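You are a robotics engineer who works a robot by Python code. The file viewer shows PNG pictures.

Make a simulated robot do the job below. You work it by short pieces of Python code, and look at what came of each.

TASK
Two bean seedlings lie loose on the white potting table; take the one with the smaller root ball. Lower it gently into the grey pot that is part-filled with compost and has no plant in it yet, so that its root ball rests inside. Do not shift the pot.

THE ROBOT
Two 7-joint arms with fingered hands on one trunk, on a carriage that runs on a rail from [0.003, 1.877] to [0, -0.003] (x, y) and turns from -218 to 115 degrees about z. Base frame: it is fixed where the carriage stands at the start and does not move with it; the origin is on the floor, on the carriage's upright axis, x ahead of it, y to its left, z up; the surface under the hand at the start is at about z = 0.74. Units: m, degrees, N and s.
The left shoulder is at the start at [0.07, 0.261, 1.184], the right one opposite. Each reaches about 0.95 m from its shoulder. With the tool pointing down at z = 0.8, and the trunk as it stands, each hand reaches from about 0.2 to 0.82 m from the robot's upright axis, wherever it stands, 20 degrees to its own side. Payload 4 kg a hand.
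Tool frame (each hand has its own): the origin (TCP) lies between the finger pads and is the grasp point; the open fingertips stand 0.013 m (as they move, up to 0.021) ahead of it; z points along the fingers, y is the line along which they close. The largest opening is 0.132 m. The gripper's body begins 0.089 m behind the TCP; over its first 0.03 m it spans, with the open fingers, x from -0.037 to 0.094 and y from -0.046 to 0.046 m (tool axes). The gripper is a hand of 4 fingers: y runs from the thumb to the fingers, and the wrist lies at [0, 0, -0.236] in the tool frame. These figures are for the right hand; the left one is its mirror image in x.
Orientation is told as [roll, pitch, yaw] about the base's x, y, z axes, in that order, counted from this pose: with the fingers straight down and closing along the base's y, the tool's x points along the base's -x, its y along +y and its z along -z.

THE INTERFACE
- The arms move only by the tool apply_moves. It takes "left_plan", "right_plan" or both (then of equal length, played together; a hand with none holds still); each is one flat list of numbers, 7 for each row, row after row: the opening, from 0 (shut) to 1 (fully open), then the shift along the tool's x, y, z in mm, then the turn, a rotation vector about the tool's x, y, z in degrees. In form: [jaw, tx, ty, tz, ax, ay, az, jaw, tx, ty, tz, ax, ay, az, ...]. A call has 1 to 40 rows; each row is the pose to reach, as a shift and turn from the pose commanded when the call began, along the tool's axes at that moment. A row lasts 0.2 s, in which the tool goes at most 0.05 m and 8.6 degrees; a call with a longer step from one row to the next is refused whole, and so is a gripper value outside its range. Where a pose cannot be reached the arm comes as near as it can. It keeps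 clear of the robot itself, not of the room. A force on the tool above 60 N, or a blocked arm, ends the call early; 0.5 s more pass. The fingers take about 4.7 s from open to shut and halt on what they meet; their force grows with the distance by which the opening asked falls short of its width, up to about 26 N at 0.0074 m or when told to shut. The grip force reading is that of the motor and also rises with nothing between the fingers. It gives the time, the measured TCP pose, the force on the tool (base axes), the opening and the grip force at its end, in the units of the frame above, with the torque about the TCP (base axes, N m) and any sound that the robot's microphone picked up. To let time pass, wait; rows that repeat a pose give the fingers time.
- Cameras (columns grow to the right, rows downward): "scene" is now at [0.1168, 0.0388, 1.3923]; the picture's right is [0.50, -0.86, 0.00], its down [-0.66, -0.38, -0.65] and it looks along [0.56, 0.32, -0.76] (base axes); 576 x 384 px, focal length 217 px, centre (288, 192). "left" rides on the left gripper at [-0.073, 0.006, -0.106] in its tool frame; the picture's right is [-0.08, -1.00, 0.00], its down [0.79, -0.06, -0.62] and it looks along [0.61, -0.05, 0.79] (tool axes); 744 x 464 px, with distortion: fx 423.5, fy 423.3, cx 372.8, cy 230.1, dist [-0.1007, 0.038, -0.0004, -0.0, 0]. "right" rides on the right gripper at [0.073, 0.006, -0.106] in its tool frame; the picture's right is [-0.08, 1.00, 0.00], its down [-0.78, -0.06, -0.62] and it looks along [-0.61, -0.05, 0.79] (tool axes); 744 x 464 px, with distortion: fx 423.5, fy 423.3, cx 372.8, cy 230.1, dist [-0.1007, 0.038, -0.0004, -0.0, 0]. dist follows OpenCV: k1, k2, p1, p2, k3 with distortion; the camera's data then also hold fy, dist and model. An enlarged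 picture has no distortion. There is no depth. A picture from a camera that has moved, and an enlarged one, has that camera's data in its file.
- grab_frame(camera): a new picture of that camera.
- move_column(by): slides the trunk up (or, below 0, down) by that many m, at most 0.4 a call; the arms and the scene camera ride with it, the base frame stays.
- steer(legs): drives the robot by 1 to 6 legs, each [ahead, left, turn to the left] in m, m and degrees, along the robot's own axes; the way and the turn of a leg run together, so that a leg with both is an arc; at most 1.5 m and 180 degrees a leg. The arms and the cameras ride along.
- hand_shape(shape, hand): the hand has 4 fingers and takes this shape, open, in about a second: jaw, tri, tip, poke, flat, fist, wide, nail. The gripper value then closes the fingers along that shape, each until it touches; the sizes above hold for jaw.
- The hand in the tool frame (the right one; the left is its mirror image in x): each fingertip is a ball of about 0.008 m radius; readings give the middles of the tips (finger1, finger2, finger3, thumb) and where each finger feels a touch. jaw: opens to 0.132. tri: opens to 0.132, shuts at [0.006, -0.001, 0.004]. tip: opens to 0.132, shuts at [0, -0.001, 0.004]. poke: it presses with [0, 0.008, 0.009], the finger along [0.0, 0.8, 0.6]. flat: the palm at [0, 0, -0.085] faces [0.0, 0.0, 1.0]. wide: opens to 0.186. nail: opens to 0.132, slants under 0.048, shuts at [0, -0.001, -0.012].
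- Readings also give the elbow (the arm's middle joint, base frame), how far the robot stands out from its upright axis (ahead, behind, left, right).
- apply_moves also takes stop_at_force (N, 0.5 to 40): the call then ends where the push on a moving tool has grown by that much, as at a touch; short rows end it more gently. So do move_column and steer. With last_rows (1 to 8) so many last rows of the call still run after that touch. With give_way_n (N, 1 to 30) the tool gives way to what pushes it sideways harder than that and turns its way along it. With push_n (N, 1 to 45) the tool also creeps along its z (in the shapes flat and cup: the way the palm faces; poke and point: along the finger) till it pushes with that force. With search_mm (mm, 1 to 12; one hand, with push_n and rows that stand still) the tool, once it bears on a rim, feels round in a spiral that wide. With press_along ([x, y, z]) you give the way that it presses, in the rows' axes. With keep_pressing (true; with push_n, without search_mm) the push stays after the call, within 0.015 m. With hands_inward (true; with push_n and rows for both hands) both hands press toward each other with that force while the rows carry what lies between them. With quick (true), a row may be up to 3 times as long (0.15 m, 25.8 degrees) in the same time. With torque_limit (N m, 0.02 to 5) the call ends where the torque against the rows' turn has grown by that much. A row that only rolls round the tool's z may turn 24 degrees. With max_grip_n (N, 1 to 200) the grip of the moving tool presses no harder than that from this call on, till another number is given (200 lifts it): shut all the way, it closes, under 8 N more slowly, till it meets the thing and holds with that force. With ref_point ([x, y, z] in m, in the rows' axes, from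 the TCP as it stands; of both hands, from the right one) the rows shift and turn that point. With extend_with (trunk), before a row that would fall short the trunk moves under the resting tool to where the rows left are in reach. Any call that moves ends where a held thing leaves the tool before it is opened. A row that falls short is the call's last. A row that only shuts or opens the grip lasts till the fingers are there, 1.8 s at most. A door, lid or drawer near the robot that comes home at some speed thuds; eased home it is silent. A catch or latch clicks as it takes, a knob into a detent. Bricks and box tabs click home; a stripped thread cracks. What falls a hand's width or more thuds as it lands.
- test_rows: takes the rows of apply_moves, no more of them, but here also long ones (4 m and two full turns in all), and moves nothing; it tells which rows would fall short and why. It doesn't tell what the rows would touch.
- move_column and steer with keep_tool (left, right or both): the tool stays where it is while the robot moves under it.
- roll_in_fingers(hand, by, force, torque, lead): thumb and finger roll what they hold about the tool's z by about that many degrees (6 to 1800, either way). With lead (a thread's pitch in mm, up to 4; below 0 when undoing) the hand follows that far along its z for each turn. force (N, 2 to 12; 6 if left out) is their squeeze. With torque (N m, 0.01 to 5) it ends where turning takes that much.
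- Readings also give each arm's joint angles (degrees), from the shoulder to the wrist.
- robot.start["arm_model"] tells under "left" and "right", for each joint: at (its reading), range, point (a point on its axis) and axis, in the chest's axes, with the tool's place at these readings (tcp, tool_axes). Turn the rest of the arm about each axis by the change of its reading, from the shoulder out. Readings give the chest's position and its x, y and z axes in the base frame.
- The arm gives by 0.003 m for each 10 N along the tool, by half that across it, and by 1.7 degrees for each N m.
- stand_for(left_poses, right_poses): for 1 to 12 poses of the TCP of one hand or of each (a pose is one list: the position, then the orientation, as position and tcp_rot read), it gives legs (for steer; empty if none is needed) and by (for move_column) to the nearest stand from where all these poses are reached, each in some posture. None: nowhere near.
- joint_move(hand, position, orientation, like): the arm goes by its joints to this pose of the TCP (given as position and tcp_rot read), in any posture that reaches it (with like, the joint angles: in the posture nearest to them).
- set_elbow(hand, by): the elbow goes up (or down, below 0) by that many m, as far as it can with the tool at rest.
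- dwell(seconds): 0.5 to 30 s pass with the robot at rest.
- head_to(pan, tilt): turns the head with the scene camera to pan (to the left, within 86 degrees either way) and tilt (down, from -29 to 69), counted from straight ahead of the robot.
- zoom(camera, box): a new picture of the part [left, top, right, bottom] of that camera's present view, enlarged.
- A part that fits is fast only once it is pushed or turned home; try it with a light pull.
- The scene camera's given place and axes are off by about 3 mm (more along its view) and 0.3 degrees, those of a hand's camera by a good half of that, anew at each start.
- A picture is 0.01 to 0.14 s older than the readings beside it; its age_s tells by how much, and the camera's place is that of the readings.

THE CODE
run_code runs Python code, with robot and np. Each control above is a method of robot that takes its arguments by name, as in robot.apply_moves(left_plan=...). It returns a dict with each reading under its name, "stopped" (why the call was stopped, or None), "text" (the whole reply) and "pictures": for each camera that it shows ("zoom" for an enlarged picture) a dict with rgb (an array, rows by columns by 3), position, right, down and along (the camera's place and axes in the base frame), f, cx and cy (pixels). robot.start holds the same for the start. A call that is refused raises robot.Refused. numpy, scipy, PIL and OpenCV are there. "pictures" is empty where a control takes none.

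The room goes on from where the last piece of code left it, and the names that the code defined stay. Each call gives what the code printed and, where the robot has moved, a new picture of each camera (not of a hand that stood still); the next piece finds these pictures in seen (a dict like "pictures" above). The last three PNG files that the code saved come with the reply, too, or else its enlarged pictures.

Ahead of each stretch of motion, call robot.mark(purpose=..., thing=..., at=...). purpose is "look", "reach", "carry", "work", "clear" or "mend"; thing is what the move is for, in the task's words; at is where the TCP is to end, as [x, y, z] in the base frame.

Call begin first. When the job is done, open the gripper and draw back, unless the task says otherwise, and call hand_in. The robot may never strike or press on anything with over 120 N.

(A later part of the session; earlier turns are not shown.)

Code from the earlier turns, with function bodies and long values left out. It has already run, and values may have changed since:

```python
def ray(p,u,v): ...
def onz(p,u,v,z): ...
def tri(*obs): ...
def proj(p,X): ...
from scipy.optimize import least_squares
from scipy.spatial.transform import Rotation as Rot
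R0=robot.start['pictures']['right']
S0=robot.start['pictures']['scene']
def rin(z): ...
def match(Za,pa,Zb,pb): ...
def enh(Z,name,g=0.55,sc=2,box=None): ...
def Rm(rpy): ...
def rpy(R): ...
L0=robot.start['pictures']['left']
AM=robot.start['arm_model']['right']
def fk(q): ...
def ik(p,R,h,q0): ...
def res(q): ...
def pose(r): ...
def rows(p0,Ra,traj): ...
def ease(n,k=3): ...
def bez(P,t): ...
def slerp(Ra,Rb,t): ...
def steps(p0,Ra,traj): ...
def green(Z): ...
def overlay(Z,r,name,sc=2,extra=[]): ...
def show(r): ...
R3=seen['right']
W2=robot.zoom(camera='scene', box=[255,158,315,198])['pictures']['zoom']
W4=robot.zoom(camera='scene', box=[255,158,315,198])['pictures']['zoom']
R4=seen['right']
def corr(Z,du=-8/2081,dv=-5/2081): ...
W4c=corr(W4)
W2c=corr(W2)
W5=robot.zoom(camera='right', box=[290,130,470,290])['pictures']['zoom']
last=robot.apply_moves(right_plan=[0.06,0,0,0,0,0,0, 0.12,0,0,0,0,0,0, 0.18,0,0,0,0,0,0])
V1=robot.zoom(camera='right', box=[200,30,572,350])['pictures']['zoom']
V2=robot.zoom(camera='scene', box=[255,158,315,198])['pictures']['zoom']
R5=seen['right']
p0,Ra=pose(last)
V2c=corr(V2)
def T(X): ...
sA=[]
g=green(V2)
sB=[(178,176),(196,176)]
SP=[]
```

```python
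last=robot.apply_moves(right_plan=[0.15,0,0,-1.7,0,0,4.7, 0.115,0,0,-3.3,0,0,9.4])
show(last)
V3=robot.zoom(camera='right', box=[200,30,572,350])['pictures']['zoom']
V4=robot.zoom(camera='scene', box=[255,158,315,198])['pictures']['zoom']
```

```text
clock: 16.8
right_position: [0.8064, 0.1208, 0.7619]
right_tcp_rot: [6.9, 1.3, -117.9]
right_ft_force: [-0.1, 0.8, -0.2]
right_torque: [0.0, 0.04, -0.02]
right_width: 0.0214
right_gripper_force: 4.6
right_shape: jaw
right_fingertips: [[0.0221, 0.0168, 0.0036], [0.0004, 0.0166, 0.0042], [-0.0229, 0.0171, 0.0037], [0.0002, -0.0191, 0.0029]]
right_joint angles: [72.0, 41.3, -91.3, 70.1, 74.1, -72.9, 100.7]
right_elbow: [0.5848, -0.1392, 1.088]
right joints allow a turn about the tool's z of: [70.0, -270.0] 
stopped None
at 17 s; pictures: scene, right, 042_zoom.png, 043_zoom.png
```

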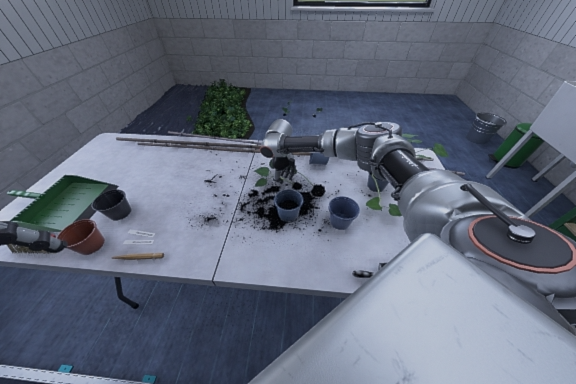

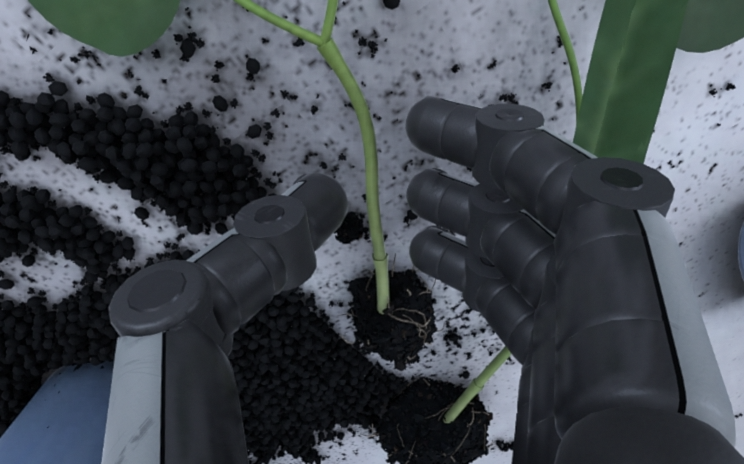

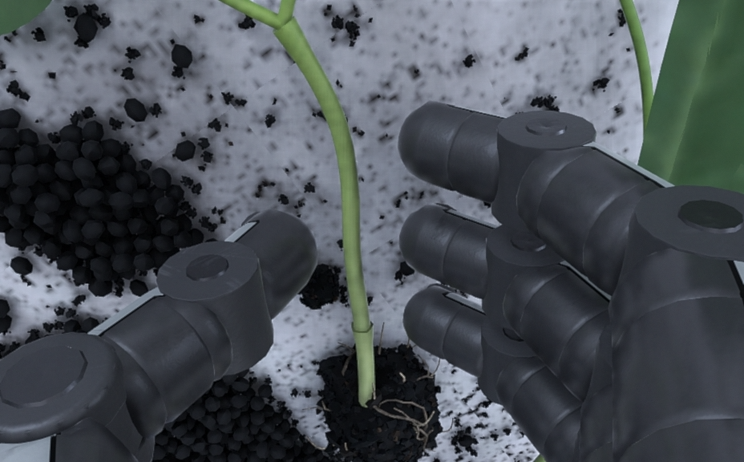

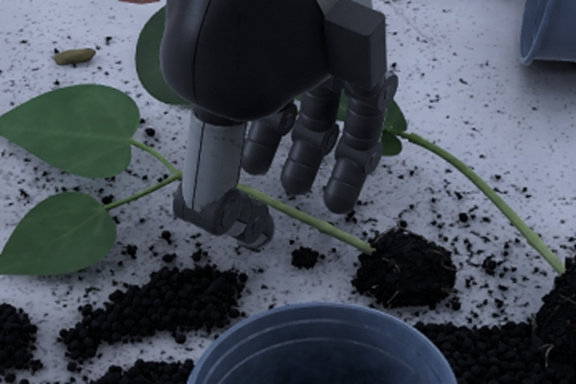

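```python
p0,Ra=pose(last);V4c=corr(V4)
for n,a,b in [('joint',(V3,362,329),(V4c,321,226)),('base',(V3,367,403),(V4c,372,251)),
              ('f1 tip',(V3,435,141),(V4c,258,158)),('mid tip',(V3,432,238),(V4c,296,178)),('f3 tip',(V3,432,316),(V4c,340,197)),('thumb',(V3,281,246),(V4c,257,228))]:
    X,e=tri(a,b);print(n,X,e,T(X))
g=green(V3);sA=[]
for v in range(130,400,20):
    w=g[v,300:400]>14;sA.append((300+np.nonzero(w)[0].mean(),v))
g=green(V4);sB=[]
for u in range(242,368,6):
    c=int(np.interp(u,[240,256,318,370],[187,194,225,251]));w=g[c-9:c+10,u]>8;sB.append((u,c-9+np.nonzero(w)[0].mean()))
for b,Q,(u,v) in match(V3,sA,V4c,sB):
    i=np.argmin(abs(b));X,e=tri((V3,u,v),(V4c,*Q[i]));print(v,Q[i].round(0),X,T(X))
```

```text
joint [0.7969 0.0987 0.7568] [0.0009, 0.0009] [-0.0241  0.0014  0.0048]
base [0.7836 0.0747 0.7563] [0.0009, 0.0009] [-0.0515  0.0009  0.0046]
f1 tip [0.8356 0.1322 0.7597] [0.0001, 0.0001] [0.0237 0.02   0.0052]
mid tip [0.8242 0.113  0.7596] [0.0004, 0.0004] [0.0014 0.019  0.0046]
f3 tip [0.8138 0.0922 0.7589] [0.0001, 0.0001] [-0.0219  0.0195  0.0049]
thumb [0.7947 0.1281 0.7542] [0.0, 0.0] [ 0.0008 -0.0146  0.006 ]
130 [242. 187.] [0.8211 0.1402 0.7529] [0.0238 0.0027 0.0099]
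150 [242. 187.] [0.8194 0.1386 0.7553] [0.0217 0.0023 0.0074]
170 [245. 189.] [0.8174 0.1361 0.7569] [0.0186 0.0019 0.0057]
190 [253. 193.] [0.8152 0.1319 0.7567] [0.0138 0.0019 0.0058]
210 [263. 197.] [0.8128 0.1276 0.7564] [0.0089 0.0018 0.006 ]
230 [270. 201.] [0.8103 0.1237 0.7569] [0.0043 0.0015 0.0053]
250 [280. 205.] [0.8076 0.119  0.7568] [-0.0011  0.0013  0.0053]
270 [290. 211.] [0.8049 0.1141 0.7566] [-0.0067  0.0012  0.0053]
290 [302. 217.] [0.8022 0.1083 0.756 ] [-0.0131  0.0014  0.0058]
310 [315. 222.] [0.7995 0.1023 0.7556] [-0.0197  0.0018  0.0061]
330 [328. 228.] [0.7966 0.0964 0.7555] [-0.0263  0.002   0.0061]
350 [341. 235.] [0.7932 0.0898 0.7549] [-0.0337  0.0021  0.0065]
370 [356. 242.] [0.7896 0.083  0.7545] [-0.0414  0.002   0.0068]
390 [362. 245.] [0.7862 0.0795 0.7568] [-0.0461  0.001   0.0042]
at 17 s; pictures: none, as the robot has not moved
```

```python
J=0.012
last=robot.apply_moves(right_plan=[J,0,0,0,0,0,0]*2,max_grip_n=4)
show(last)
V5=robot.zoom(camera='right', box=[200,30,572,350])['pictures']['zoom']
V6=robot.zoom(camera='scene', box=[255,158,315,198])['pictures']['zoom']
```

```text
clock: 18.3
right_position: [0.8063, 0.121, 0.7621]
right_tcp_rot: [6.8, 1.3, -117.8]
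right_ft_force: [-0.1, 0.5, -0.7]
right_mean force: [0.03, 0.09, -0.16]
right_torque: [0.02, 0.0, 0.01]
right_width: 0.0
right_gripper_force: 3.6
right_shape: jaw
right_fingertips: [[0.0224, 0.0068, 0.0054], [-0.0002, 0.0084, 0.0061], [-0.0231, 0.0081, 0.0055], [-0.0003, -0.0097, 0.0043]]
right_touch: [[0.0213, -0.0001, 0.0054], [0.0002, 0.0019, 0.0054], [-0.0237, 0.0004, 0.0049], [-0.0002, -0.0017, 0.0046]]
right_joint angles: [72.0, 41.2, -91.3, 70.1, 74.1, -72.9, 100.6]
right_elbow: [0.5848, -0.1392, 1.088]
right joints allow a turn about the tool's z of: [70.0, -270.0] 
stopped None
at 19 s; pictures: scene, right, 046_zoom.png, 047_zoom.png
```

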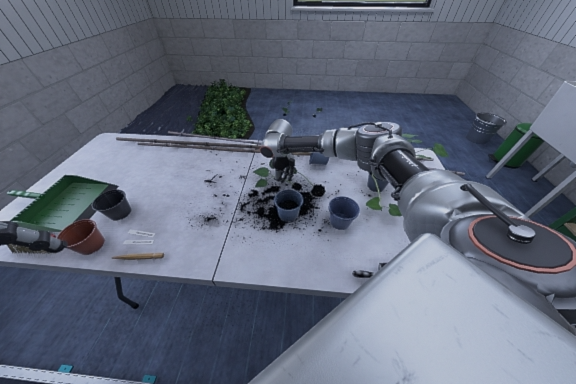

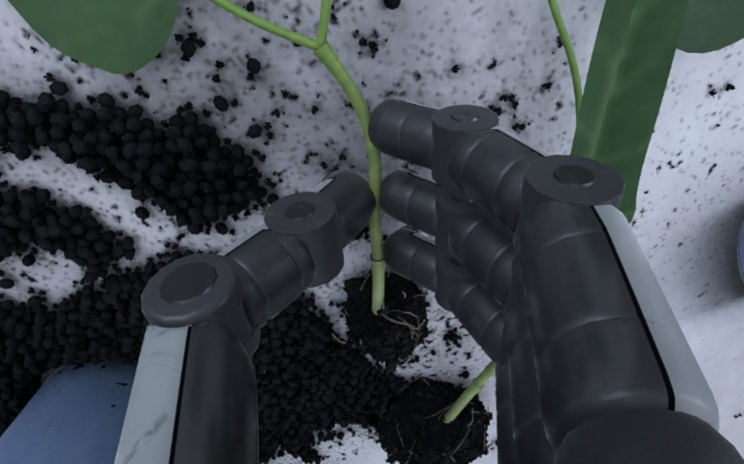

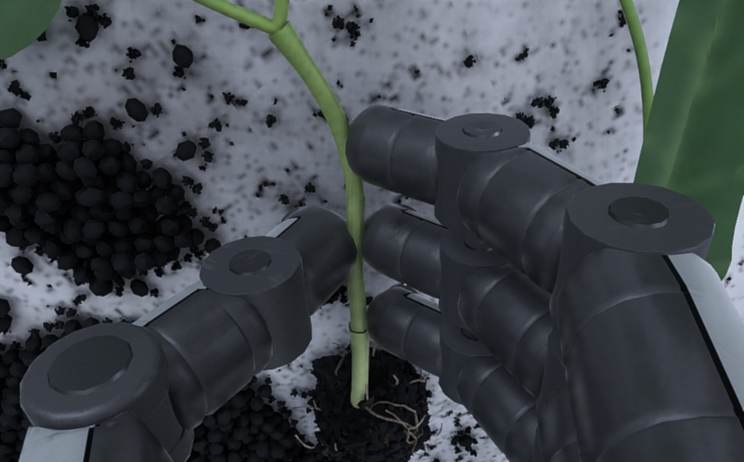

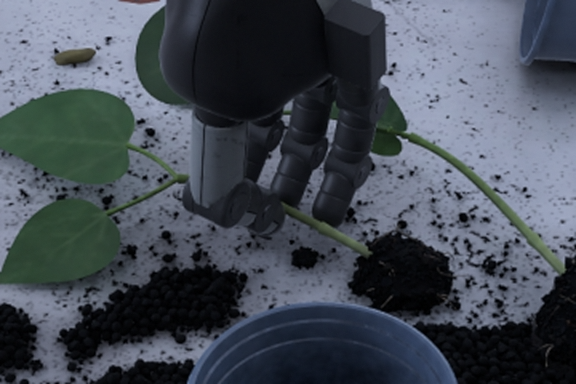

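```python
p0,Ra=pose(last)
bt=np.array([-0.067,0,0.005]);B0=p0+Ra@bt;print(B0)
R1m=Rot.from_rotvec(np.array([Ra[0,1],Ra[1,1],0])/np.hypot(Ra[0,1],Ra[1,1])*55,degrees=True).as_matrix()@Ra
print(R1m.round(2),rpy(R1m))
Rp=Rm([0,80,-142])
def lift(t):
    a=np.radians(55*t)
    return 0.018*np.sin(a)+0.016*(np.cos(a)-1)+0.004*min(1,4*t)+0.02*t**4
tr1=[]
for t in ease(12):
    R=slerp(Ra,R1m,t);tr1.append((J,B0+[0,0,lift(t)]-R@bt,R))
B1=B0+[0,0,lift(1)];B2=np.array([0.638,0.087,0.865])
tr2=[]
for t in ease(12):
    R=slerp(R1m,Rp,t);tr2.append((J,bez([B1,[B1[0],B1[1],0.89],[0.70,0.08,0.885],B2],t)-R@bt,R))
tr3=[(J,B2+[0,0,-0.075*t]-Rp@bt,Rp) for t in ease(6)]
print(steps(p0,Ra,tr1+tr2+tr3))
print(robot.test_rows(right_plan=rows(p0,Ra,tr1+tr2+tr3))['text'])
q=np.array(last['right_joint angles'])
for i,(j,p,R) in enumerate(tr1+tr2+tr3):
    q,e,el=ik(p,R,40.3,q)
    if i%2: print(p.round(3),q.round(0),round(e,2),el.round(2),(p-0.236*R[:,2]).round(2))
```

```text
[0.77563636 0.06157186 0.7556164 ]
[[ 0.26  0.83  0.49]
 [ 0.49 -0.55  0.67]
 [ 0.83  0.07 -0.55]] [   7.02883767   56.29969054 -117.67571426]
(np.float64(0.023941870427086315), np.float64(5.500000000000006))
every row is in reach
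right fingertips at the last pose, as now bent (base frame): [[0.655, 0.09, 0.879], [0.654, 0.087, 0.857], [0.65, 0.084, 0.834], [0.641, 0.1, 0.857]]
[0.806 0.12  0.772] [ 71.  46. -90.  77.  71. -69. 104.] 0.0 [ 0.58 -0.17  1.09] [0.77 0.11 1.  ]
[0.804 0.117 0.789] [ 69.  54. -88.  89.  65. -59. 110.] 0.0 [ 0.58 -0.22  1.1 ] [0.75 0.07 1.01]
[0.801 0.112 0.804] [ 64.  61. -86.  97.  56. -48. 117.] 0.0 [ 0.57 -0.27  1.09] [0.72 0.02 1.01]
[0.798 0.105 0.819] [ 57.  67. -83. 102.  43. -36. 126.] 0.0 [ 0.55 -0.31  1.09] [ 0.7  -0.01  1.  ]
[0.793 0.096 0.836] [ 45.  70. -75. 103.  24. -25. 141.] 0.01 [ 0.53 -0.34  1.08] [ 0.68 -0.05  0.98]
[0.79  0.091 0.846] [ 35.  71. -66. 103.  12. -19. 150.] 0.0 [ 0.52 -0.35  1.07] [ 0.67 -0.07  0.98]
[0.788 0.089 0.875] [ 33.  73. -62. 106.   8. -21. 154.] 0.0 [ 0.51 -0.36  1.08] [ 0.66 -0.07  1.  ]
[0.771 0.088 0.915] [ 26.  75. -54. 112.  -3. -26. 166.] 0.0 [ 0.5  -0.38  1.08] [ 0.63 -0.07  1.02]
[0.741 0.089 0.936] [ 13.  73. -41. 118. -12. -33. 172.] 0.01 [ 0.49 -0.39  1.06] [ 0.59 -0.07  1.02]
[0.704 0.09  0.942] [  1.  66. -31. 124. -21. -41. 172.] 0.0 [ 0.46 -0.39  1.02] [ 0.54 -0.06  1.01]
[0.664 0.091 0.937] [ -7.  57. -27. 127. -33. -46. 172.] 0.0 [ 0.42 -0.38  0.97] [ 0.49 -0.06  0.99]
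[0.643 0.091 0.932] [-10.  52. -26. 128. -39. -47. 172.] 0.0 [ 0.4  -0.38  0.94] [ 0.46 -0.05  0.97]
[0.643 0.091 0.913] [-12.  49. -25. 125. -42. -44. 172.] 0.0 [ 0.38 -0.38  0.93] [ 0.46 -0.05  0.95]
[0.643 0.091 0.876] [-15.  42. -21. 119. -47. -37. 172.] 0.0 [ 0.34 -0.36  0.9 ] [ 0.46 -0.05  0.92]
[0.643 0.091 0.857] [-16.  38. -19. 116. -50. -33. 172.] 0.0 [ 0.32 -0.36  0.89] [ 0.46 -0.05  0.9 ]
at 22 s; pictures: scene
```

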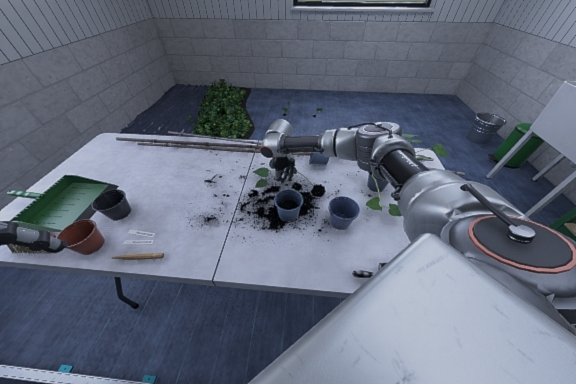

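```python
robot.mark(purpose='carry',thing='bean seedling with the smaller root ball',at=[0.643,0.091,0.857])
last=robot.apply_moves(right_plan=rows(p0,Ra,tr1))
show(last)
U1=robot.zoom(camera='scene', box=[240,140,360,230])['pictures']['zoom']
```

```text
clock: 24.9
right_position: [0.7923, 0.0912, 0.8461]
right_tcp_rot: [7.4, 56.2, -117.4]
right_ft_force: [0.0, -1.1, -0.9]
right_torque: [-0.01, 0.02, -0.01]
right_width: 0.0
right_gripper_force: 3.6
right_shape: jaw
right_fingertips: [[0.0224, 0.0068, 0.0054], [-0.0002, 0.0084, 0.0061], [-0.0231, 0.0081, 0.0055], [0.0001, -0.0097, 0.0029]]
right_touch: [[0.0213, 0.0, 0.0039], [0.0001, 0.0019, 0.0051], [-0.0234, 0.0003, 0.0044], [-0.0002, -0.0017, 0.0043]]
right_joint angles: [37.2, 71.5, -68.3, 102.2, 10.4, -18.9, 151.5]
right_elbow: [0.5179, -0.3527, 1.0771]
right joints allow a turn about the tool's z of: [220.0, -360.0] 
stopped None
at 25 s; pictures: scene, right, 052_zoom.png
```

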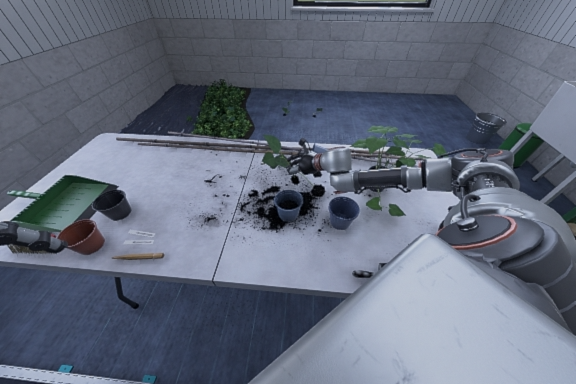

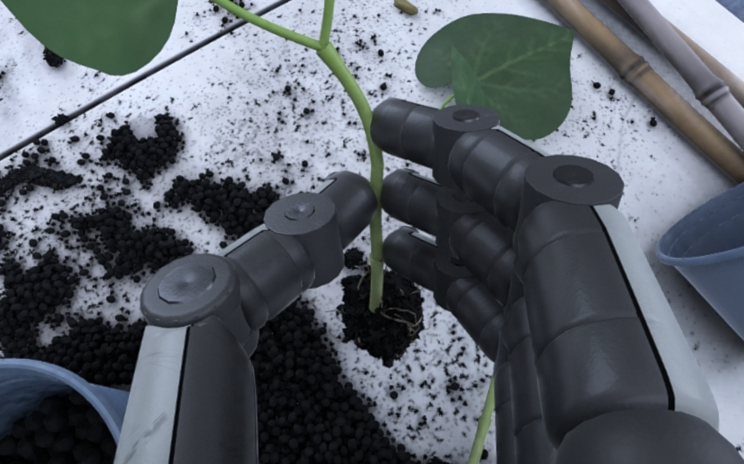

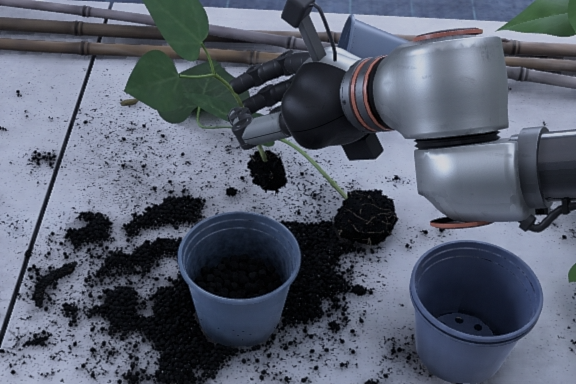

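```python
S3=seen['scene'];R6=seen['right'];p0,Ra=pose(last)
print('scoop handle',tri((S0,398,294),(L0,678,66)),tri((S0,428,309),(L0,735,68)))
print('scoop tip',onz(S0,484,345,0.74),onz(S0,455,303,0.77),'tub',onz(S0,528,305,0.87),onz(R0,143,130,0.87),onz(S0,528,305,0.84),onz(R0,143,130,0.84))
U1c=corr(U1)
for n,a,b in [('ball',(R6,382,318),(U1c,267,171)),('base',(R6,374,309),(U1c,265,160)),('node',(R6,323,45),(U1c,214,74))]:
    X,e=tri(a,b);print(n,X,e,T(X))
def fk2(q):
    R=np.eye(3);t=np.zeros(3);pts=[];ax=[]
    H=Rot.from_euler('z',40.3,degrees=True).as_matrix()
    for i in range(7):
        a=np.array(AM['axis'][i]);p=np.array(AM['point'][i]);pts.append(H@(R@p+t)+[0,0,1.1834]);ax.append(H@R@a)
        Ri=Rot.from_rotvec(a*np.radians(q[i]-AM['at'][i])).as_matrix()
        t=t+R@(p-Ri@p);R=R@Ri
    return pts,ax
q0=np.array(last['right_joint angles']);pts,ax=fk2(q0)
overlay(U1c,last,'a.png',extra=[pts[5]-ax[5]*d for d in (-0.04,0,0.0647,0.10,0.12)]+[pts[4]])
def body(q,p,R):
    pts,ax=fk2(q);w=pts[5];S=[]
    e1=ax[4];e2=np.cross(ax[5],e1)
    for d in (-0.04,0,0.04,0.07,0.105):
        for a in np.arange(0,6.28,0.5): S.append((w-ax[5]*d+0.048*(np.cos(a)*e1+np.sin(a)*e2),0.0))
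    for s_ in np.linspace(0.03,0.33,11): S.append((w-ax[5]*0.0647-ax[4]*s_,0.06 if s_<0.2 else 0.08))
    for z in (-0.10,-0.13):
        for y in(-0.046,0,0.046): S.append((p+R@[-0.045,y,z],0.0))
    for z in (-0.16,-0.19): S.append((p+R@[0,0,z],0.04))
    return S
def clear(S):
    dp=min(np.hypot(max(0,np.hypot(c[0]-0.607,c[1]+0.107)-0.058),max(0,c[2]-0.829))-r for c,r in S)
    dt=min(c[2]-r-0.737 for c,r in S)
    ds=min(np.linalg.norm(np.maximum(0,np.maximum([0.37,-0.45,0.7]-c,c-[0.50,-0.17,0.79])))-r for c,r in S)
    return np.round([dp,dt,ds],3)
for pit in (65,70,75,80):
  for az in (30,38,46,54,62):
    Rp=Rm([0,pit,az-180]);q=q0.copy();m=np.ones(3)
    tr=[(slerp(Ra,Rp,t),bez([B1,[B1[0],B1[1],0.89],[0.70,0.08,0.885],B2],t)) for t in ease(8)]+[(Rp,B2+[0,0,-0.078*t]) for t in (.5,1)]
    for R,B in tr:
        q,e,el=ik(B-R@bt,R,40.3,q);m=np.minimum(m,clear(body(q,B-R@bt,R)))
    print(pit,az,q.round(0),el.round(2),m,clear(body(q,B-R@bt,R)))
```

```text
scoop handle (array([ 0.4093, -0.132 ,  0.7717]), [0.0004, 0.0004]) (array([ 0.4132, -0.2081,  0.7636]), [0.0025, 0.0025])
scoop tip [ 0.40974987 -0.35039495  0.74      ] [ 0.46274046 -0.26695679  0.77      ] tub [ 0.48301518 -0.35635359  0.87      ] [ 0.51359166 -0.35639624  0.87      ] [ 0.50404994 -0.37905052  0.84      ] [ 0.5257576  -0.37526882  0.84      ]
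ball [0.78   0.0684 0.7832] [0.0018, 0.0018] [-0.0667 -0.0022  0.0133]
base [0.778  0.0712 0.7993] [0.0012, 0.0012] [-0.0524 -0.0042  0.0053]
node [0.7991 0.1223 0.8813] [0.0009, 0.0009] [ 0.0464 -0.009   0.0048]
65 30 [  5.  53. -44. 123. -25. -63. 172.] [ 0.44 -0.34  0.94] [0.051 0.092 0.039] [0.059 0.092 0.039]
65 38 [  3.  57. -42. 123. -24. -52. 172.] [ 0.44 -0.36  0.97] [0.05  0.097 0.055] [0.05  0.097 0.055]
65 46 [  1.  62. -41. 121. -23. -42. 172.] [ 0.45 -0.38  0.99] [0.039 0.098 0.064] [0.039 0.098 0.064]
65 54 [  1.  66. -40. 119. -23. -30. 172.] [ 0.46 -0.39  1.01] [0.02  0.097 0.063] [0.02  0.097 0.063]
65 62 [  1.  68. -39. 116. -23. -19. 172.] [ 0.46 -0.4   1.03] [0.006 0.098 0.062] [0.006 0.098 0.062]
70 30 [ -2.  48. -38. 121. -34. -58. 172.] [ 0.41 -0.35  0.92] [0.049 0.07  0.017] [0.055 0.07  0.017]
70 38 [ -5.  52. -35. 121. -32. -48. 172.] [ 0.41 -0.37  0.94] [0.041 0.079 0.03 ] [0.041 0.079 0.03 ]
70 46 [ -7.  56. -32. 120. -31. -37. 172.] [ 0.42 -0.38  0.96] [0.032 0.081 0.041] [0.032 0.081 0.041]
70 54 [ -9.  59. -29. 117. -30. -25. 171.] [ 0.42 -0.4   0.98] [0.017 0.08  0.04 ] [0.017 0.08  0.04 ]
70 62 [-10.  61. -26. 115. -27. -14. 168.] [ 0.42 -0.4   0.99] [0.    0.08  0.039] [0.    0.08  0.039]
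75 30 [ -8.  42. -31. 119. -43. -52. 172.] [ 0.37 -0.34  0.9 ] [ 0.048  0.046 -0.007] [ 0.051  0.046 -0.007]
75 38 [-11.  46. -27. 118. -41. -41. 172.] [ 0.37 -0.37  0.91] [0.035 0.058 0.005] [0.035 0.058 0.005]
75 46 [-14.  49. -23. 117. -40. -30. 172.] [ 0.37 -0.38  0.93] [0.023 0.06  0.015] [0.023 0.06  0.015]
75 54 [-16.  51. -19. 115. -37. -18. 170.] [ 0.38 -0.39  0.94] [0.013 0.061 0.017] [0.013 0.061 0.017]
75 62 [-16.  53. -17. 113. -32.  -7. 165.] [ 0.38 -0.4   0.95] [-0.002  0.062  0.017] [-0.002  0.062  0.017]
80 30 [-13.  34. -23. 116. -53. -43. 172.] [ 0.32 -0.33  0.87] [ 0.047  0.022 -0.031] [ 0.049  0.022 -0.031]
80 38 [-16.  37. -19. 116. -51. -32. 172.] [ 0.32 -0.35  0.88] [ 0.031  0.03  -0.023] [ 0.031  0.03  -0.023]
80 46 [-18.  40. -15. 114. -48. -21. 172.] [ 0.32 -0.37  0.9 ] [ 0.016  0.038 -0.014] [ 0.016  0.038 -0.014]
80 54 [-19.  41. -11. 113. -42. -10. 167.] [ 0.33 -0.38  0.9 ] [ 0.006  0.04  -0.009] [ 0.006  0.04  -0.009]
80 62 [-19.  44. -10. 111. -34.  -0. 161.] [ 0.34 -0.39  0.92] [ 0.     0.043 -0.005] [ 0.     0.043 -0.005]
at 25 s; pictures: a.png
```

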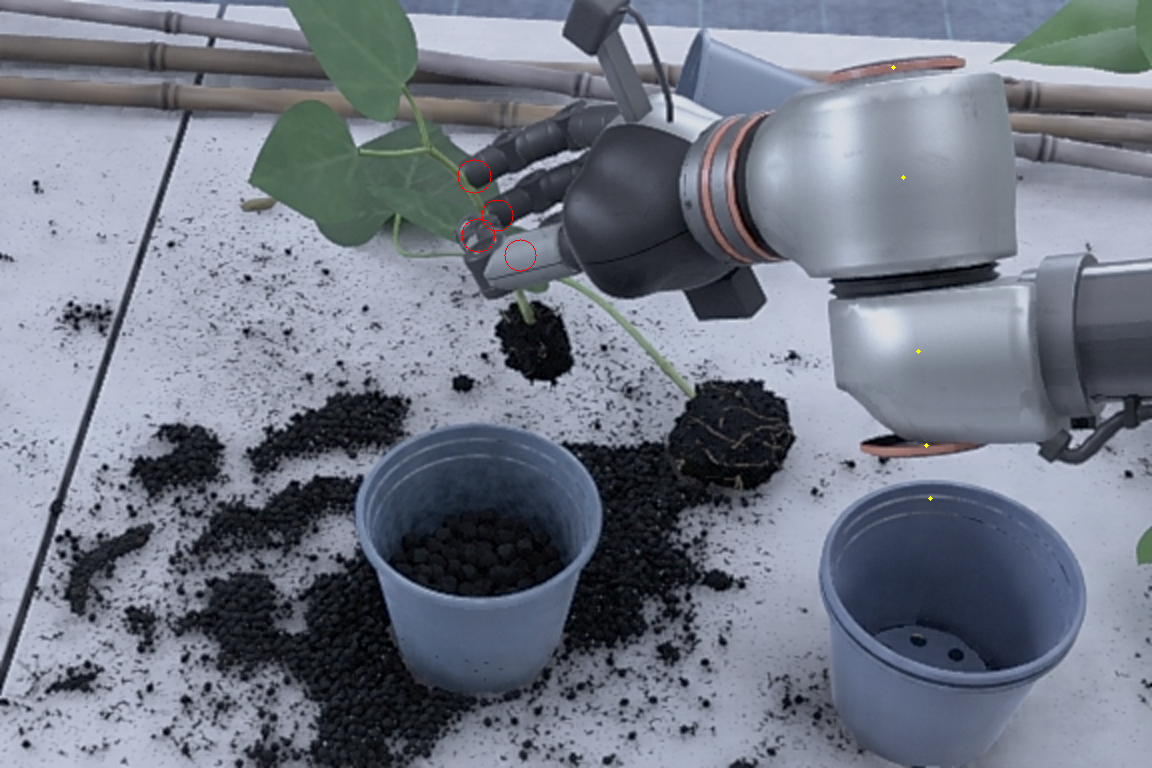

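```python
tubR=[(95,8),(120,38),(138,80),(144,130),(136,172),(112,197),(75,203),(35,197),(3,182)]
tubS=[(528,300),(535,287),(555,283),(574,289),(530,320),(545,345),(570,366)]
def res(q):
    return [np.hypot(*(onz(Z,u,v,q[2])[:2]-q[:2]))-q[3] for Z,P in((R0,tubR),(S0,tubS)) for u,v in P]
s=least_squares(res,[0.52,-0.5,0.86,0.14]);print(s.x,np.abs(s.fun).max());tub=s.x
def clear2(S):
    dp=min(np.hypot(max(0,np.hypot(c[0]-0.607,c[1]+0.107)-0.058),max(0,c[2]-0.829))-r for c,r in S)
    dt=min(np.hypot(max(0,np.hypot(*(c[:2]-tub[:2]))-tub[3]),max(0,c[2]-tub[2]))-r for c,r in S)
    ds=min(np.linalg.norm(np.maximum(0,np.maximum([0.37,-0.38,0.7]-c,c-[0.47,-0.12,0.785])))-r for c,r in S)
    return np.round([dp,dt,ds],3)
for up in (0,0.09,0.12):
 U=np.array([0,0,up])
 for pit in (68,74):
  for az in (30,38,46):
    Rp=Rm([0,pit,az-180]);q=q0.copy();m=np.ones(3)
    tr=[(slerp(Ra,Rp,t),bez([B1+U,[0.70,0.08,0.885],B2],t)) for t in ease(8)]+[(Rp,B2+[0,0,-0.078*t]) for t in (.5,1)]
    for R,B in tr:
        q,e,el=ik(B-R@bt-U,R,40.3,q);c=clear2([(a+U,b) for a,b in body(q,B-R@bt-U,R)]);m=np.minimum(m,c)
    print(up,pit,az,q.round(0),(el+U).round(2),m,c)
U2=robot.zoom(camera='scene', box=[265,150,325,190])['pictures']['zoom']
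U3=robot.zoom(camera='right', box=[280,240,490,380])['pictures']['zoom']
```

```text
[ 0.46420591 -0.4253993   0.89612629  0.09486715] 0.006525150663638249
0 68 30 [  1.  50. -40. 122. -30. -60. 172.] [ 0.42 -0.34  0.93] [ 0.044 -0.072  0.031] [ 0.057 -0.072  0.031]
0 68 38 [ -2.  55. -38. 122. -29. -50. 172.] [ 0.43 -0.37  0.95] [ 0.044 -0.053  0.045] [ 0.045 -0.053  0.045]
0 68 46 [ -4.  59. -35. 120. -28. -39. 172.] [ 0.43 -0.38  0.97] [ 0.035 -0.039  0.044] [ 0.035 -0.039  0.044]
0 74 30 [ -6.  44. -33. 119. -41. -54. 172.] [ 0.38 -0.34  0.9 ] [ 0.042 -0.074  0.003] [ 0.051 -0.069  0.003]
0 74 38 [-10.  47. -29. 119. -39. -43. 172.] [ 0.38 -0.37  0.92] [ 0.036 -0.08   0.015] [ 0.036 -0.08   0.015]
0 74 46 [-12.  50. -25. 118. -38. -31. 172.] [ 0.38 -0.38  0.94] [ 0.025 -0.07   0.018] [ 0.025 -0.07   0.018]
0.09 68 30 [ -8.  37. -31. 107. -42. -45. 172.] [ 0.35 -0.32  0.96] [ 0.057 -0.019  0.051] [ 0.057 -0.019  0.051]
0.09 68 38 [ -9.  41. -30. 107. -41. -36. 172.] [ 0.36 -0.34  0.98] [ 0.045 -0.017  0.051] [ 0.045 -0.017  0.051]
0.09 68 46 [-10.  45. -29. 106. -40. -26. 172.] [ 0.37 -0.36  1.  ] [ 0.036 -0.012  0.047] [ 0.036 -0.012  0.047]
0.09 74 30 [-14.  26. -20. 103. -55. -34. 172.] [ 0.28 -0.31  0.94] [ 0.051 -0.016  0.027] [0.051 0.033 0.027]
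0.09 74 38 [-15.  30. -18. 103. -53. -25. 172.] [ 0.29 -0.33  0.95] [ 0.036 -0.014  0.025] [0.036 0.013 0.025]
0.09 74 46 [-16.  33. -16. 102. -52. -15. 172.] [ 0.31 -0.34  0.96] [ 0.025 -0.013  0.021] [ 0.025 -0.002  0.021]
0.12 68 30 [-10.  31. -27. 101. -47. -39. 172.] [ 0.32 -0.31  0.98] [0.057 0.005 0.056] [0.057 0.014 0.056]
0.12 68 38 [-11.  36. -26. 101. -45. -30. 172.] [ 0.33 -0.33  0.99] [0.045 0.007 0.053] [0.045 0.007 0.053]
0.12 68 46 [-11.  39. -26. 100. -44. -21. 172.] [ 0.35 -0.34  1.01] [0.036 0.005 0.048] [0.036 0.005 0.048]
0.12 74 30 [-15.  18. -13.  97. -62. -25. 172.] [ 0.24 -0.28  0.95] [0.051 0.007 0.033] [0.051 0.086 0.033]
0.12 74 38 [-16.  22. -12.  97. -60. -16. 172.] [ 0.26 -0.3   0.96] [0.036 0.013 0.028] [0.036 0.059 0.028]
0.12 74 46 [-16.  25. -10.  96. -56.  -7. 169.] [ 0.27 -0.31  0.97] [0.025 0.011 0.024] [0.025 0.041 0.024]
at 29 s; pictures: 054_zoom.png, 055_zoom.png
```

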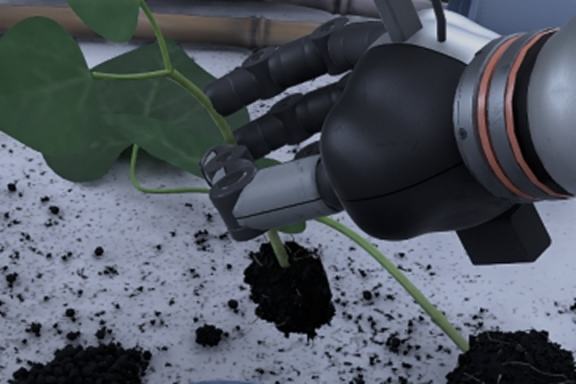

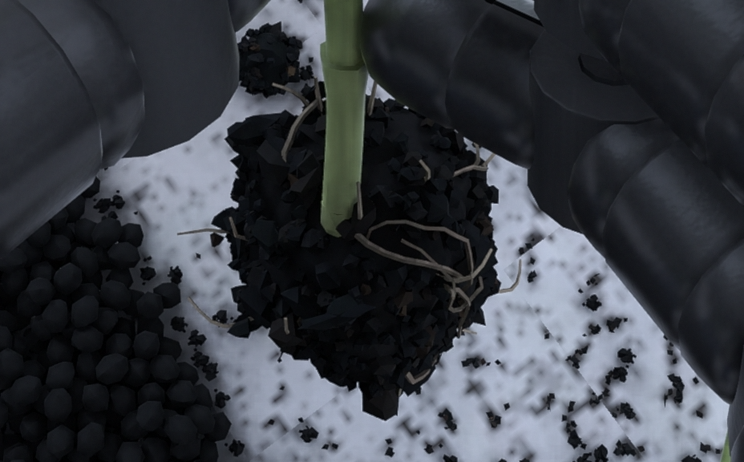

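```python
enh(R0,'a.png',g=0.5,sc=4,box=(0,0,200,230));enh(S0,'b.png',g=0.5,sc=6,box=(386,264,576,384))
```

```text
at 29 s; pictures: a.png, b.png
```

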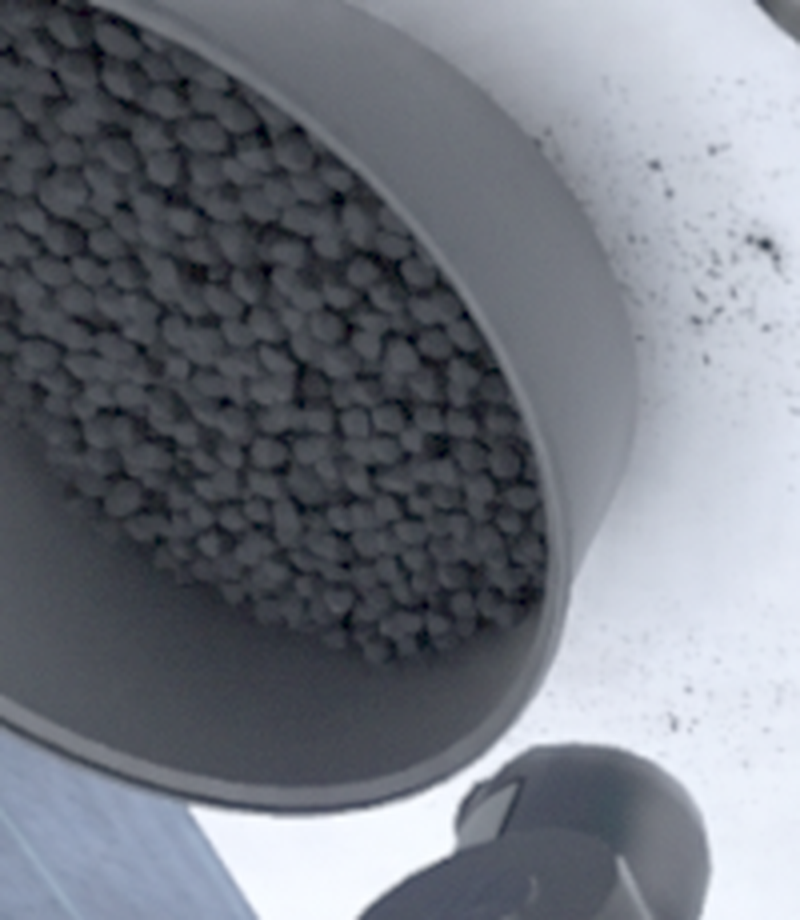

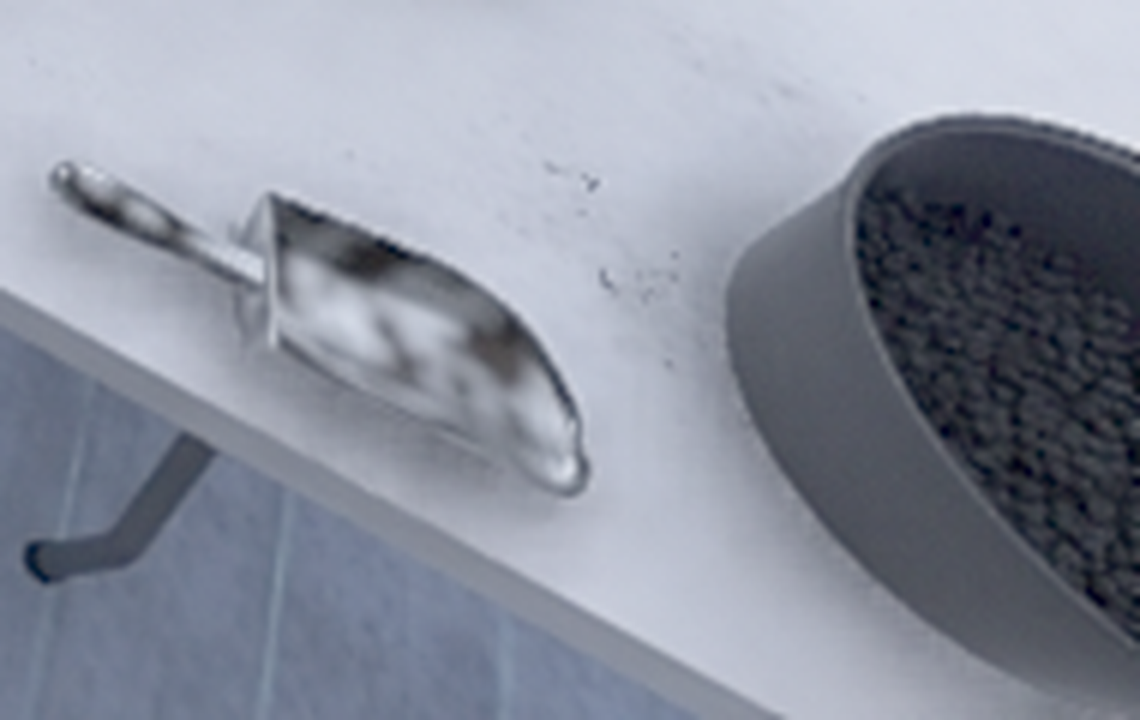

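```python
tubR=[(u/4,v/4) for u,v in [(140,2),(260,72),(400,195),(510,355),(570,540),(545,680),(450,782),(300,812),(130,785),(2,722)]]
tubS=[(386+u/6,264+v/6) for u,v in [(843,230),(862,160),(940,118),(1040,120),(1135,148),(870,350),(950,485),(1050,590),(1135,660)]]
s=least_squares(res,[0.52,-0.5,0.84,0.14]);print(s.x,np.abs(s.fun).max());tub=s.x
print('scoop corner',onz(S0,386+272/6,264+195/6,0.785),onz(S0,386+275/6,264+345/6,0.785))
for up in (0,0.09):
 U=np.array([0,0,up])
 for pit in (68,72,76):
  for az in (30,38,46):
    Rp=Rm([0,pit,az-180]);q=q0.copy();m=np.ones(3)
    tr=[(slerp(Ra,Rp,t),bez([B1+U,[0.70,0.08,0.885],B2],t)) for t in ease(6)]+[(Rp,B2+[0,0,-0.078*t]) for t in (.5,1)]
    for R,B in tr:
        q,e,el=ik(B-R@bt-U,R,40.3,q);c=clear2([(a+U,b) for a,b in body(q,B-R@bt-U,R)]);m=np.minimum(m,c)
    print(up,pit,az,q.round(0),(el+U).round(2),m,c)
```

```text
[ 0.49402357 -0.46876515  0.84735078  0.10048847] 0.004703742410695794
scoop corner [ 0.44067343 -0.20513087  0.785     ] [ 0.38007331 -0.21372721  0.785     ]
0 68 30 [  1.  50. -40. 122. -30. -60. 172.] [ 0.42 -0.34  0.93] [ 0.047 -0.013  0.031] [ 0.057 -0.013  0.031]
0 68 38 [ -2.  55. -38. 122. -29. -50. 172.] [ 0.43 -0.37  0.95] [0.045 0.001 0.045] [0.045 0.001 0.045]
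0 68 46 [ -4.  59. -35. 120. -28. -39. 172.] [ 0.43 -0.38  0.97] [0.035 0.018 0.044] [0.035 0.018 0.044]
0 72 30 [ -4.  46. -35. 120. -37. -56. 172.] [ 0.39 -0.35  0.91] [ 0.046 -0.02   0.012] [ 0.053 -0.02   0.012]
0 72 38 [ -7.  50. -32. 120. -36. -45. 172.] [ 0.4  -0.37  0.93] [ 0.039 -0.017  0.025] [ 0.039 -0.017  0.025]
0 72 46 [-10.  53. -28. 119. -35. -34. 172.] [ 0.4  -0.38  0.95] [ 0.028 -0.003  0.027] [ 0.028 -0.003  0.027]
0 76 30 [ -9.  41. -30. 118. -45. -51. 172.] [ 0.36 -0.34  0.89] [ 0.045 -0.019 -0.006] [ 0.05  -0.008 -0.006]
0 76 38 [-12.  44. -26. 118. -43. -40. 172.] [ 0.36 -0.36  0.91] [ 0.034 -0.018  0.004] [ 0.034 -0.018  0.004]
0 76 46 [-15.  47. -22. 117. -41. -28. 172.] [ 0.37 -0.38  0.92] [ 0.021 -0.017  0.01 ] [ 0.021 -0.017  0.01 ]
0.09 68 30 [ -8.  37. -31. 107. -42. -45. 172.] [ 0.35 -0.32  0.96] [0.057 0.048 0.051] [0.057 0.048 0.051]
0.09 68 38 [ -9.  41. -30. 107. -41. -36. 172.] [ 0.36 -0.34  0.98] [0.045 0.047 0.051] [0.045 0.047 0.051]
0.09 68 46 [-10.  45. -29. 106. -40. -26. 172.] [ 0.37 -0.36  1.  ] [0.036 0.052 0.047] [0.036 0.052 0.047]
0.09 72 30 [-12.  30. -24. 105. -51. -38. 172.] [ 0.31 -0.31  0.95] [0.053 0.048 0.034] [0.053 0.068 0.034]
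0.09 72 38 [-13.  34. -22. 104. -49. -29. 172.] [ 0.32 -0.33  0.96] [0.039 0.049 0.034] [0.039 0.057 0.034]
0.09 72 46 [-14.  38. -21. 103. -48. -19. 172.] [ 0.33 -0.35  0.97] [0.028 0.052 0.03 ] [0.028 0.052 0.03 ]
0.09 76 30 [-15.  21. -15. 102. -61. -28. 172.] [ 0.25 -0.29  0.93] [0.05  0.048 0.02 ] [0.05  0.115 0.02 ]
0.09 76 38 [-17.  25. -13. 102. -58. -19. 172.] [ 0.27 -0.31  0.94] [0.034 0.052 0.017] [0.034 0.095 0.017]
0.09 76 46 [-17.  28. -11. 101. -55.  -9. 170.] [ 0.28 -0.33  0.95] [0.021 0.056 0.014] [0.021 0.08  0.014]
at 29 s; pictures: none, as the robot has not moved
```

```python
robot.mark(purpose='carry',thing='bean seedling with the smaller root ball',at=[0.648,0.094,0.857])
last=robot.move_column(by=0.09);show(last)
assert last['stopped'] is None and 'right_touch' in last
p0,Ra=pose(last);bt=np.array([-0.068,-0.003,0.010]);B1=p0+Ra@bt
Rp=Rm([0,72,-142]);B2=np.array([0.638,0.086,0.858])
tr2=[]
for t in ease(11):
    R=slerp(Ra,Rp,t);tr2.append((J,bez([B1,[0.67,0.082,0.89],B2],t)-R@bt,R))
pl=rows(p0,Ra,tr2);tt=robot.test_rows(right_plan=pl)['text'];print(tt)
if tt.startswith('every row'):
    last=robot.apply_moves(right_plan=pl);show(last)
    U4=robot.zoom(camera='scene', box=[245,155,365,235])['pictures']['zoom']
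```

```text
clock: 30.3
right_position: [0.791, 0.0907, 0.9356]
right_tcp_rot: [7.4, 56.2, -117.5]
right_ft_force: [-0.8, 0.2, 0.9]
right_torque: [0.01, -0.01, -0.05]
right_width: 0.0
right_gripper_force: 4.4
right_shape: jaw
right_fingertips: [[0.0224, 0.0055, 0.0052], [-0.0002, 0.0084, 0.0061], [-0.0231, 0.0081, 0.0055], [-0.0001, -0.0099, 0.0044]]
right_touch: [[0.0208, 0.0002, 0.0048], [-0.0003, 0.0012, 0.0047], [-0.0244, 0.001, 0.0062], [-0.0003, -0.0021, 0.0052]]
right_joint angles: [38.3, 71.7, -69.7, 102.0, 9.5, -18.5, 152.8]
right_elbow: [0.5193, -0.3543, 1.167] 
stopped None
every row is in reach
right fingertips at the last pose, as now bent (base frame): [[0.663, 0.093, 0.947], [0.659, 0.087, 0.925], [0.652, 0.082, 0.904], [0.646, 0.1, 0.926]]
clock: 33.4
right_position: [0.6475, 0.0908, 0.9272]
right_tcp_rot: [-0.2, 71.9, -141.8]
right_ft_force: [-0.2, 0.5, -0.2]
right_torque: [0.0, -0.01, 0.03]
right_width: 0.0
right_gripper_force: 3.6
right_shape: jaw
right_fingertips: [[0.0224, 0.0055, 0.0052], [-0.0002, 0.0084, 0.0061], [-0.0226, 0.0074, 0.0062], [-0.0001, -0.0099, 0.0044]]
right_touch: [[0.0213, -0.0007, 0.0052], [-0.0008, 0.0011, 0.0061], [-0.0242, 0.001, 0.006], [-0.0004, -0.0019, 0.0051]]
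right_joint angles: [-15.1, 34.2, -17.6, 119.2, -30.3, -36.7, 150.9]
right_elbow: [0.3149, -0.3414, 0.9623]
right joints allow a turn about the tool's z of: [90.0, -360.0] 
stopped None
at 34 s; pictures: scene, right, left, 059_zoom.png
```

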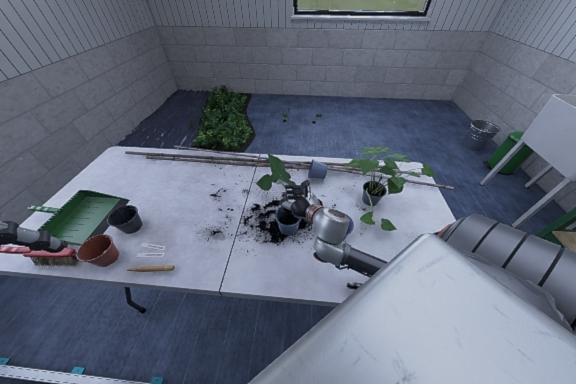

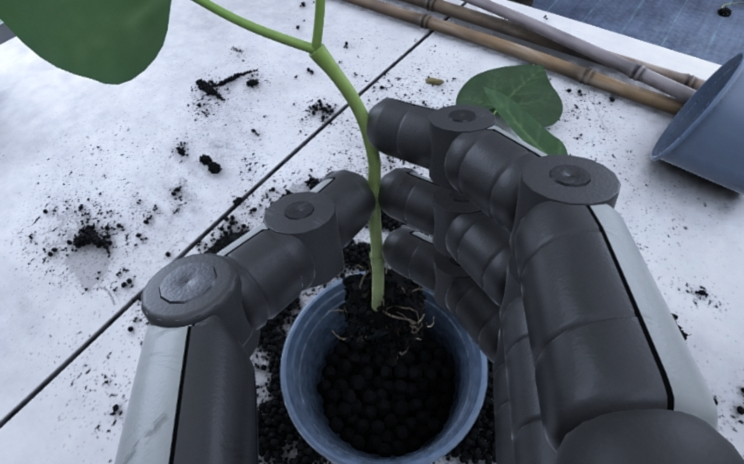

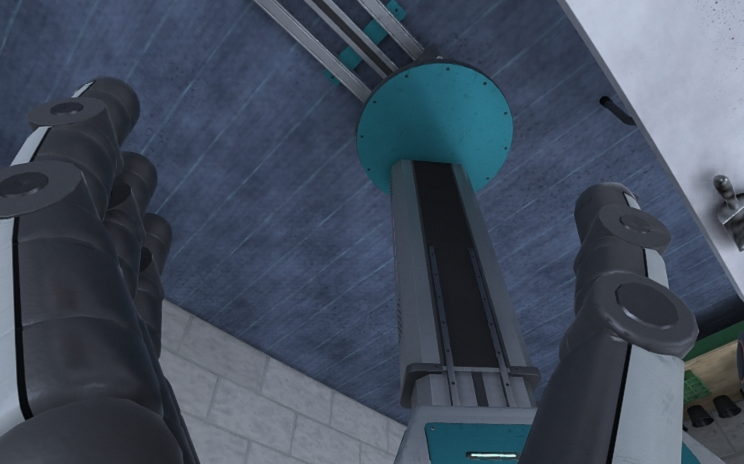

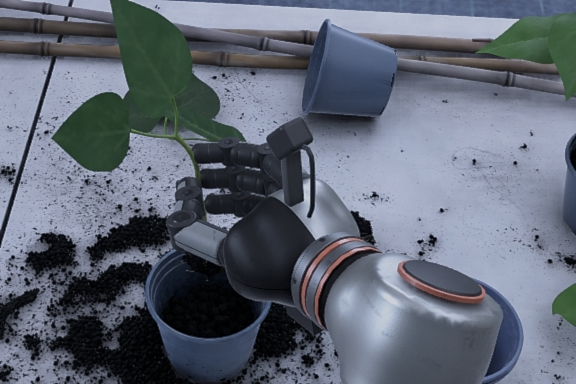

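```python
R7=seen['right'];p0,Ra=pose(last)
Q1=robot.zoom(camera='right', box=[240,250,540,464])['pictures']['zoom']
circ=lambda r,z,n=36:[np.array([0.638+r*np.cos(a),0.0865+r*np.sin(a),z]) for a in np.linspace(0,2*np.pi,n,endpoint=False)]
Qe=dict(Q1);Qe['rgb']=(255*(Q1['rgb']/255.)**0.65).astype(np.uint8)
overlay(Qe,last,'a.png',extra=circ(0.0515,0.819)+circ(rin(0.773),0.773))
# finger joints in the tool frame
def onx(Z,u,v,x):
    o,d=ray(Z,u,v);o=Ra.T@(o-p0);d=Ra.T@d;return (o+d*(x-o[0])/d[0]).round(4)
print('DIP',onx(R7,464,116,0.033),'PIP',onx(R7,570,175,0.035),'thumb',onx(R7,299,209,0.011),onx(R7,188,283,0.013))
U=np.array([0,0,last['chest position'][2]-1.1834]);q=np.array(last['right_joint angles'])
for dz in (0,0.025,0.05,0.07,0.08):
    p=p0-[0,0,dz];q,e,el=ik(p-U,Ra,40.3,q);print(dz,q.round(0),(el+U).round(2),clear2([(a+U,b) for a,b in body(q,p-U,Ra)]))
```

```text
DIP [ 0.033   0.0242 -0.0167] PIP [ 0.035   0.036  -0.0468] thumb [ 0.011  -0.0163 -0.0165] [ 0.013  -0.0354 -0.0437]
0 [-15.  34. -18. 120. -30. -37. 151.] [ 0.31 -0.34  0.96] [0.094 0.059 0.074]
0.025 [-16.  32. -17. 116. -33. -33. 152.] [ 0.3  -0.33  0.95] [0.072 0.068 0.06 ]
0.05 [-16.  28. -16. 111. -36. -28. 152.] [ 0.28 -0.32  0.95] [0.052 0.08  0.047]
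0.07 [-17.  25. -14. 107. -39. -25. 153.] [ 0.27 -0.31  0.94] [0.038 0.094 0.037]
0.08 [-17.  24. -13. 106. -40. -23. 153.] [ 0.26 -0.31  0.94] [0.032 0.101 0.032]
at 37 s; pictures: a.png
```

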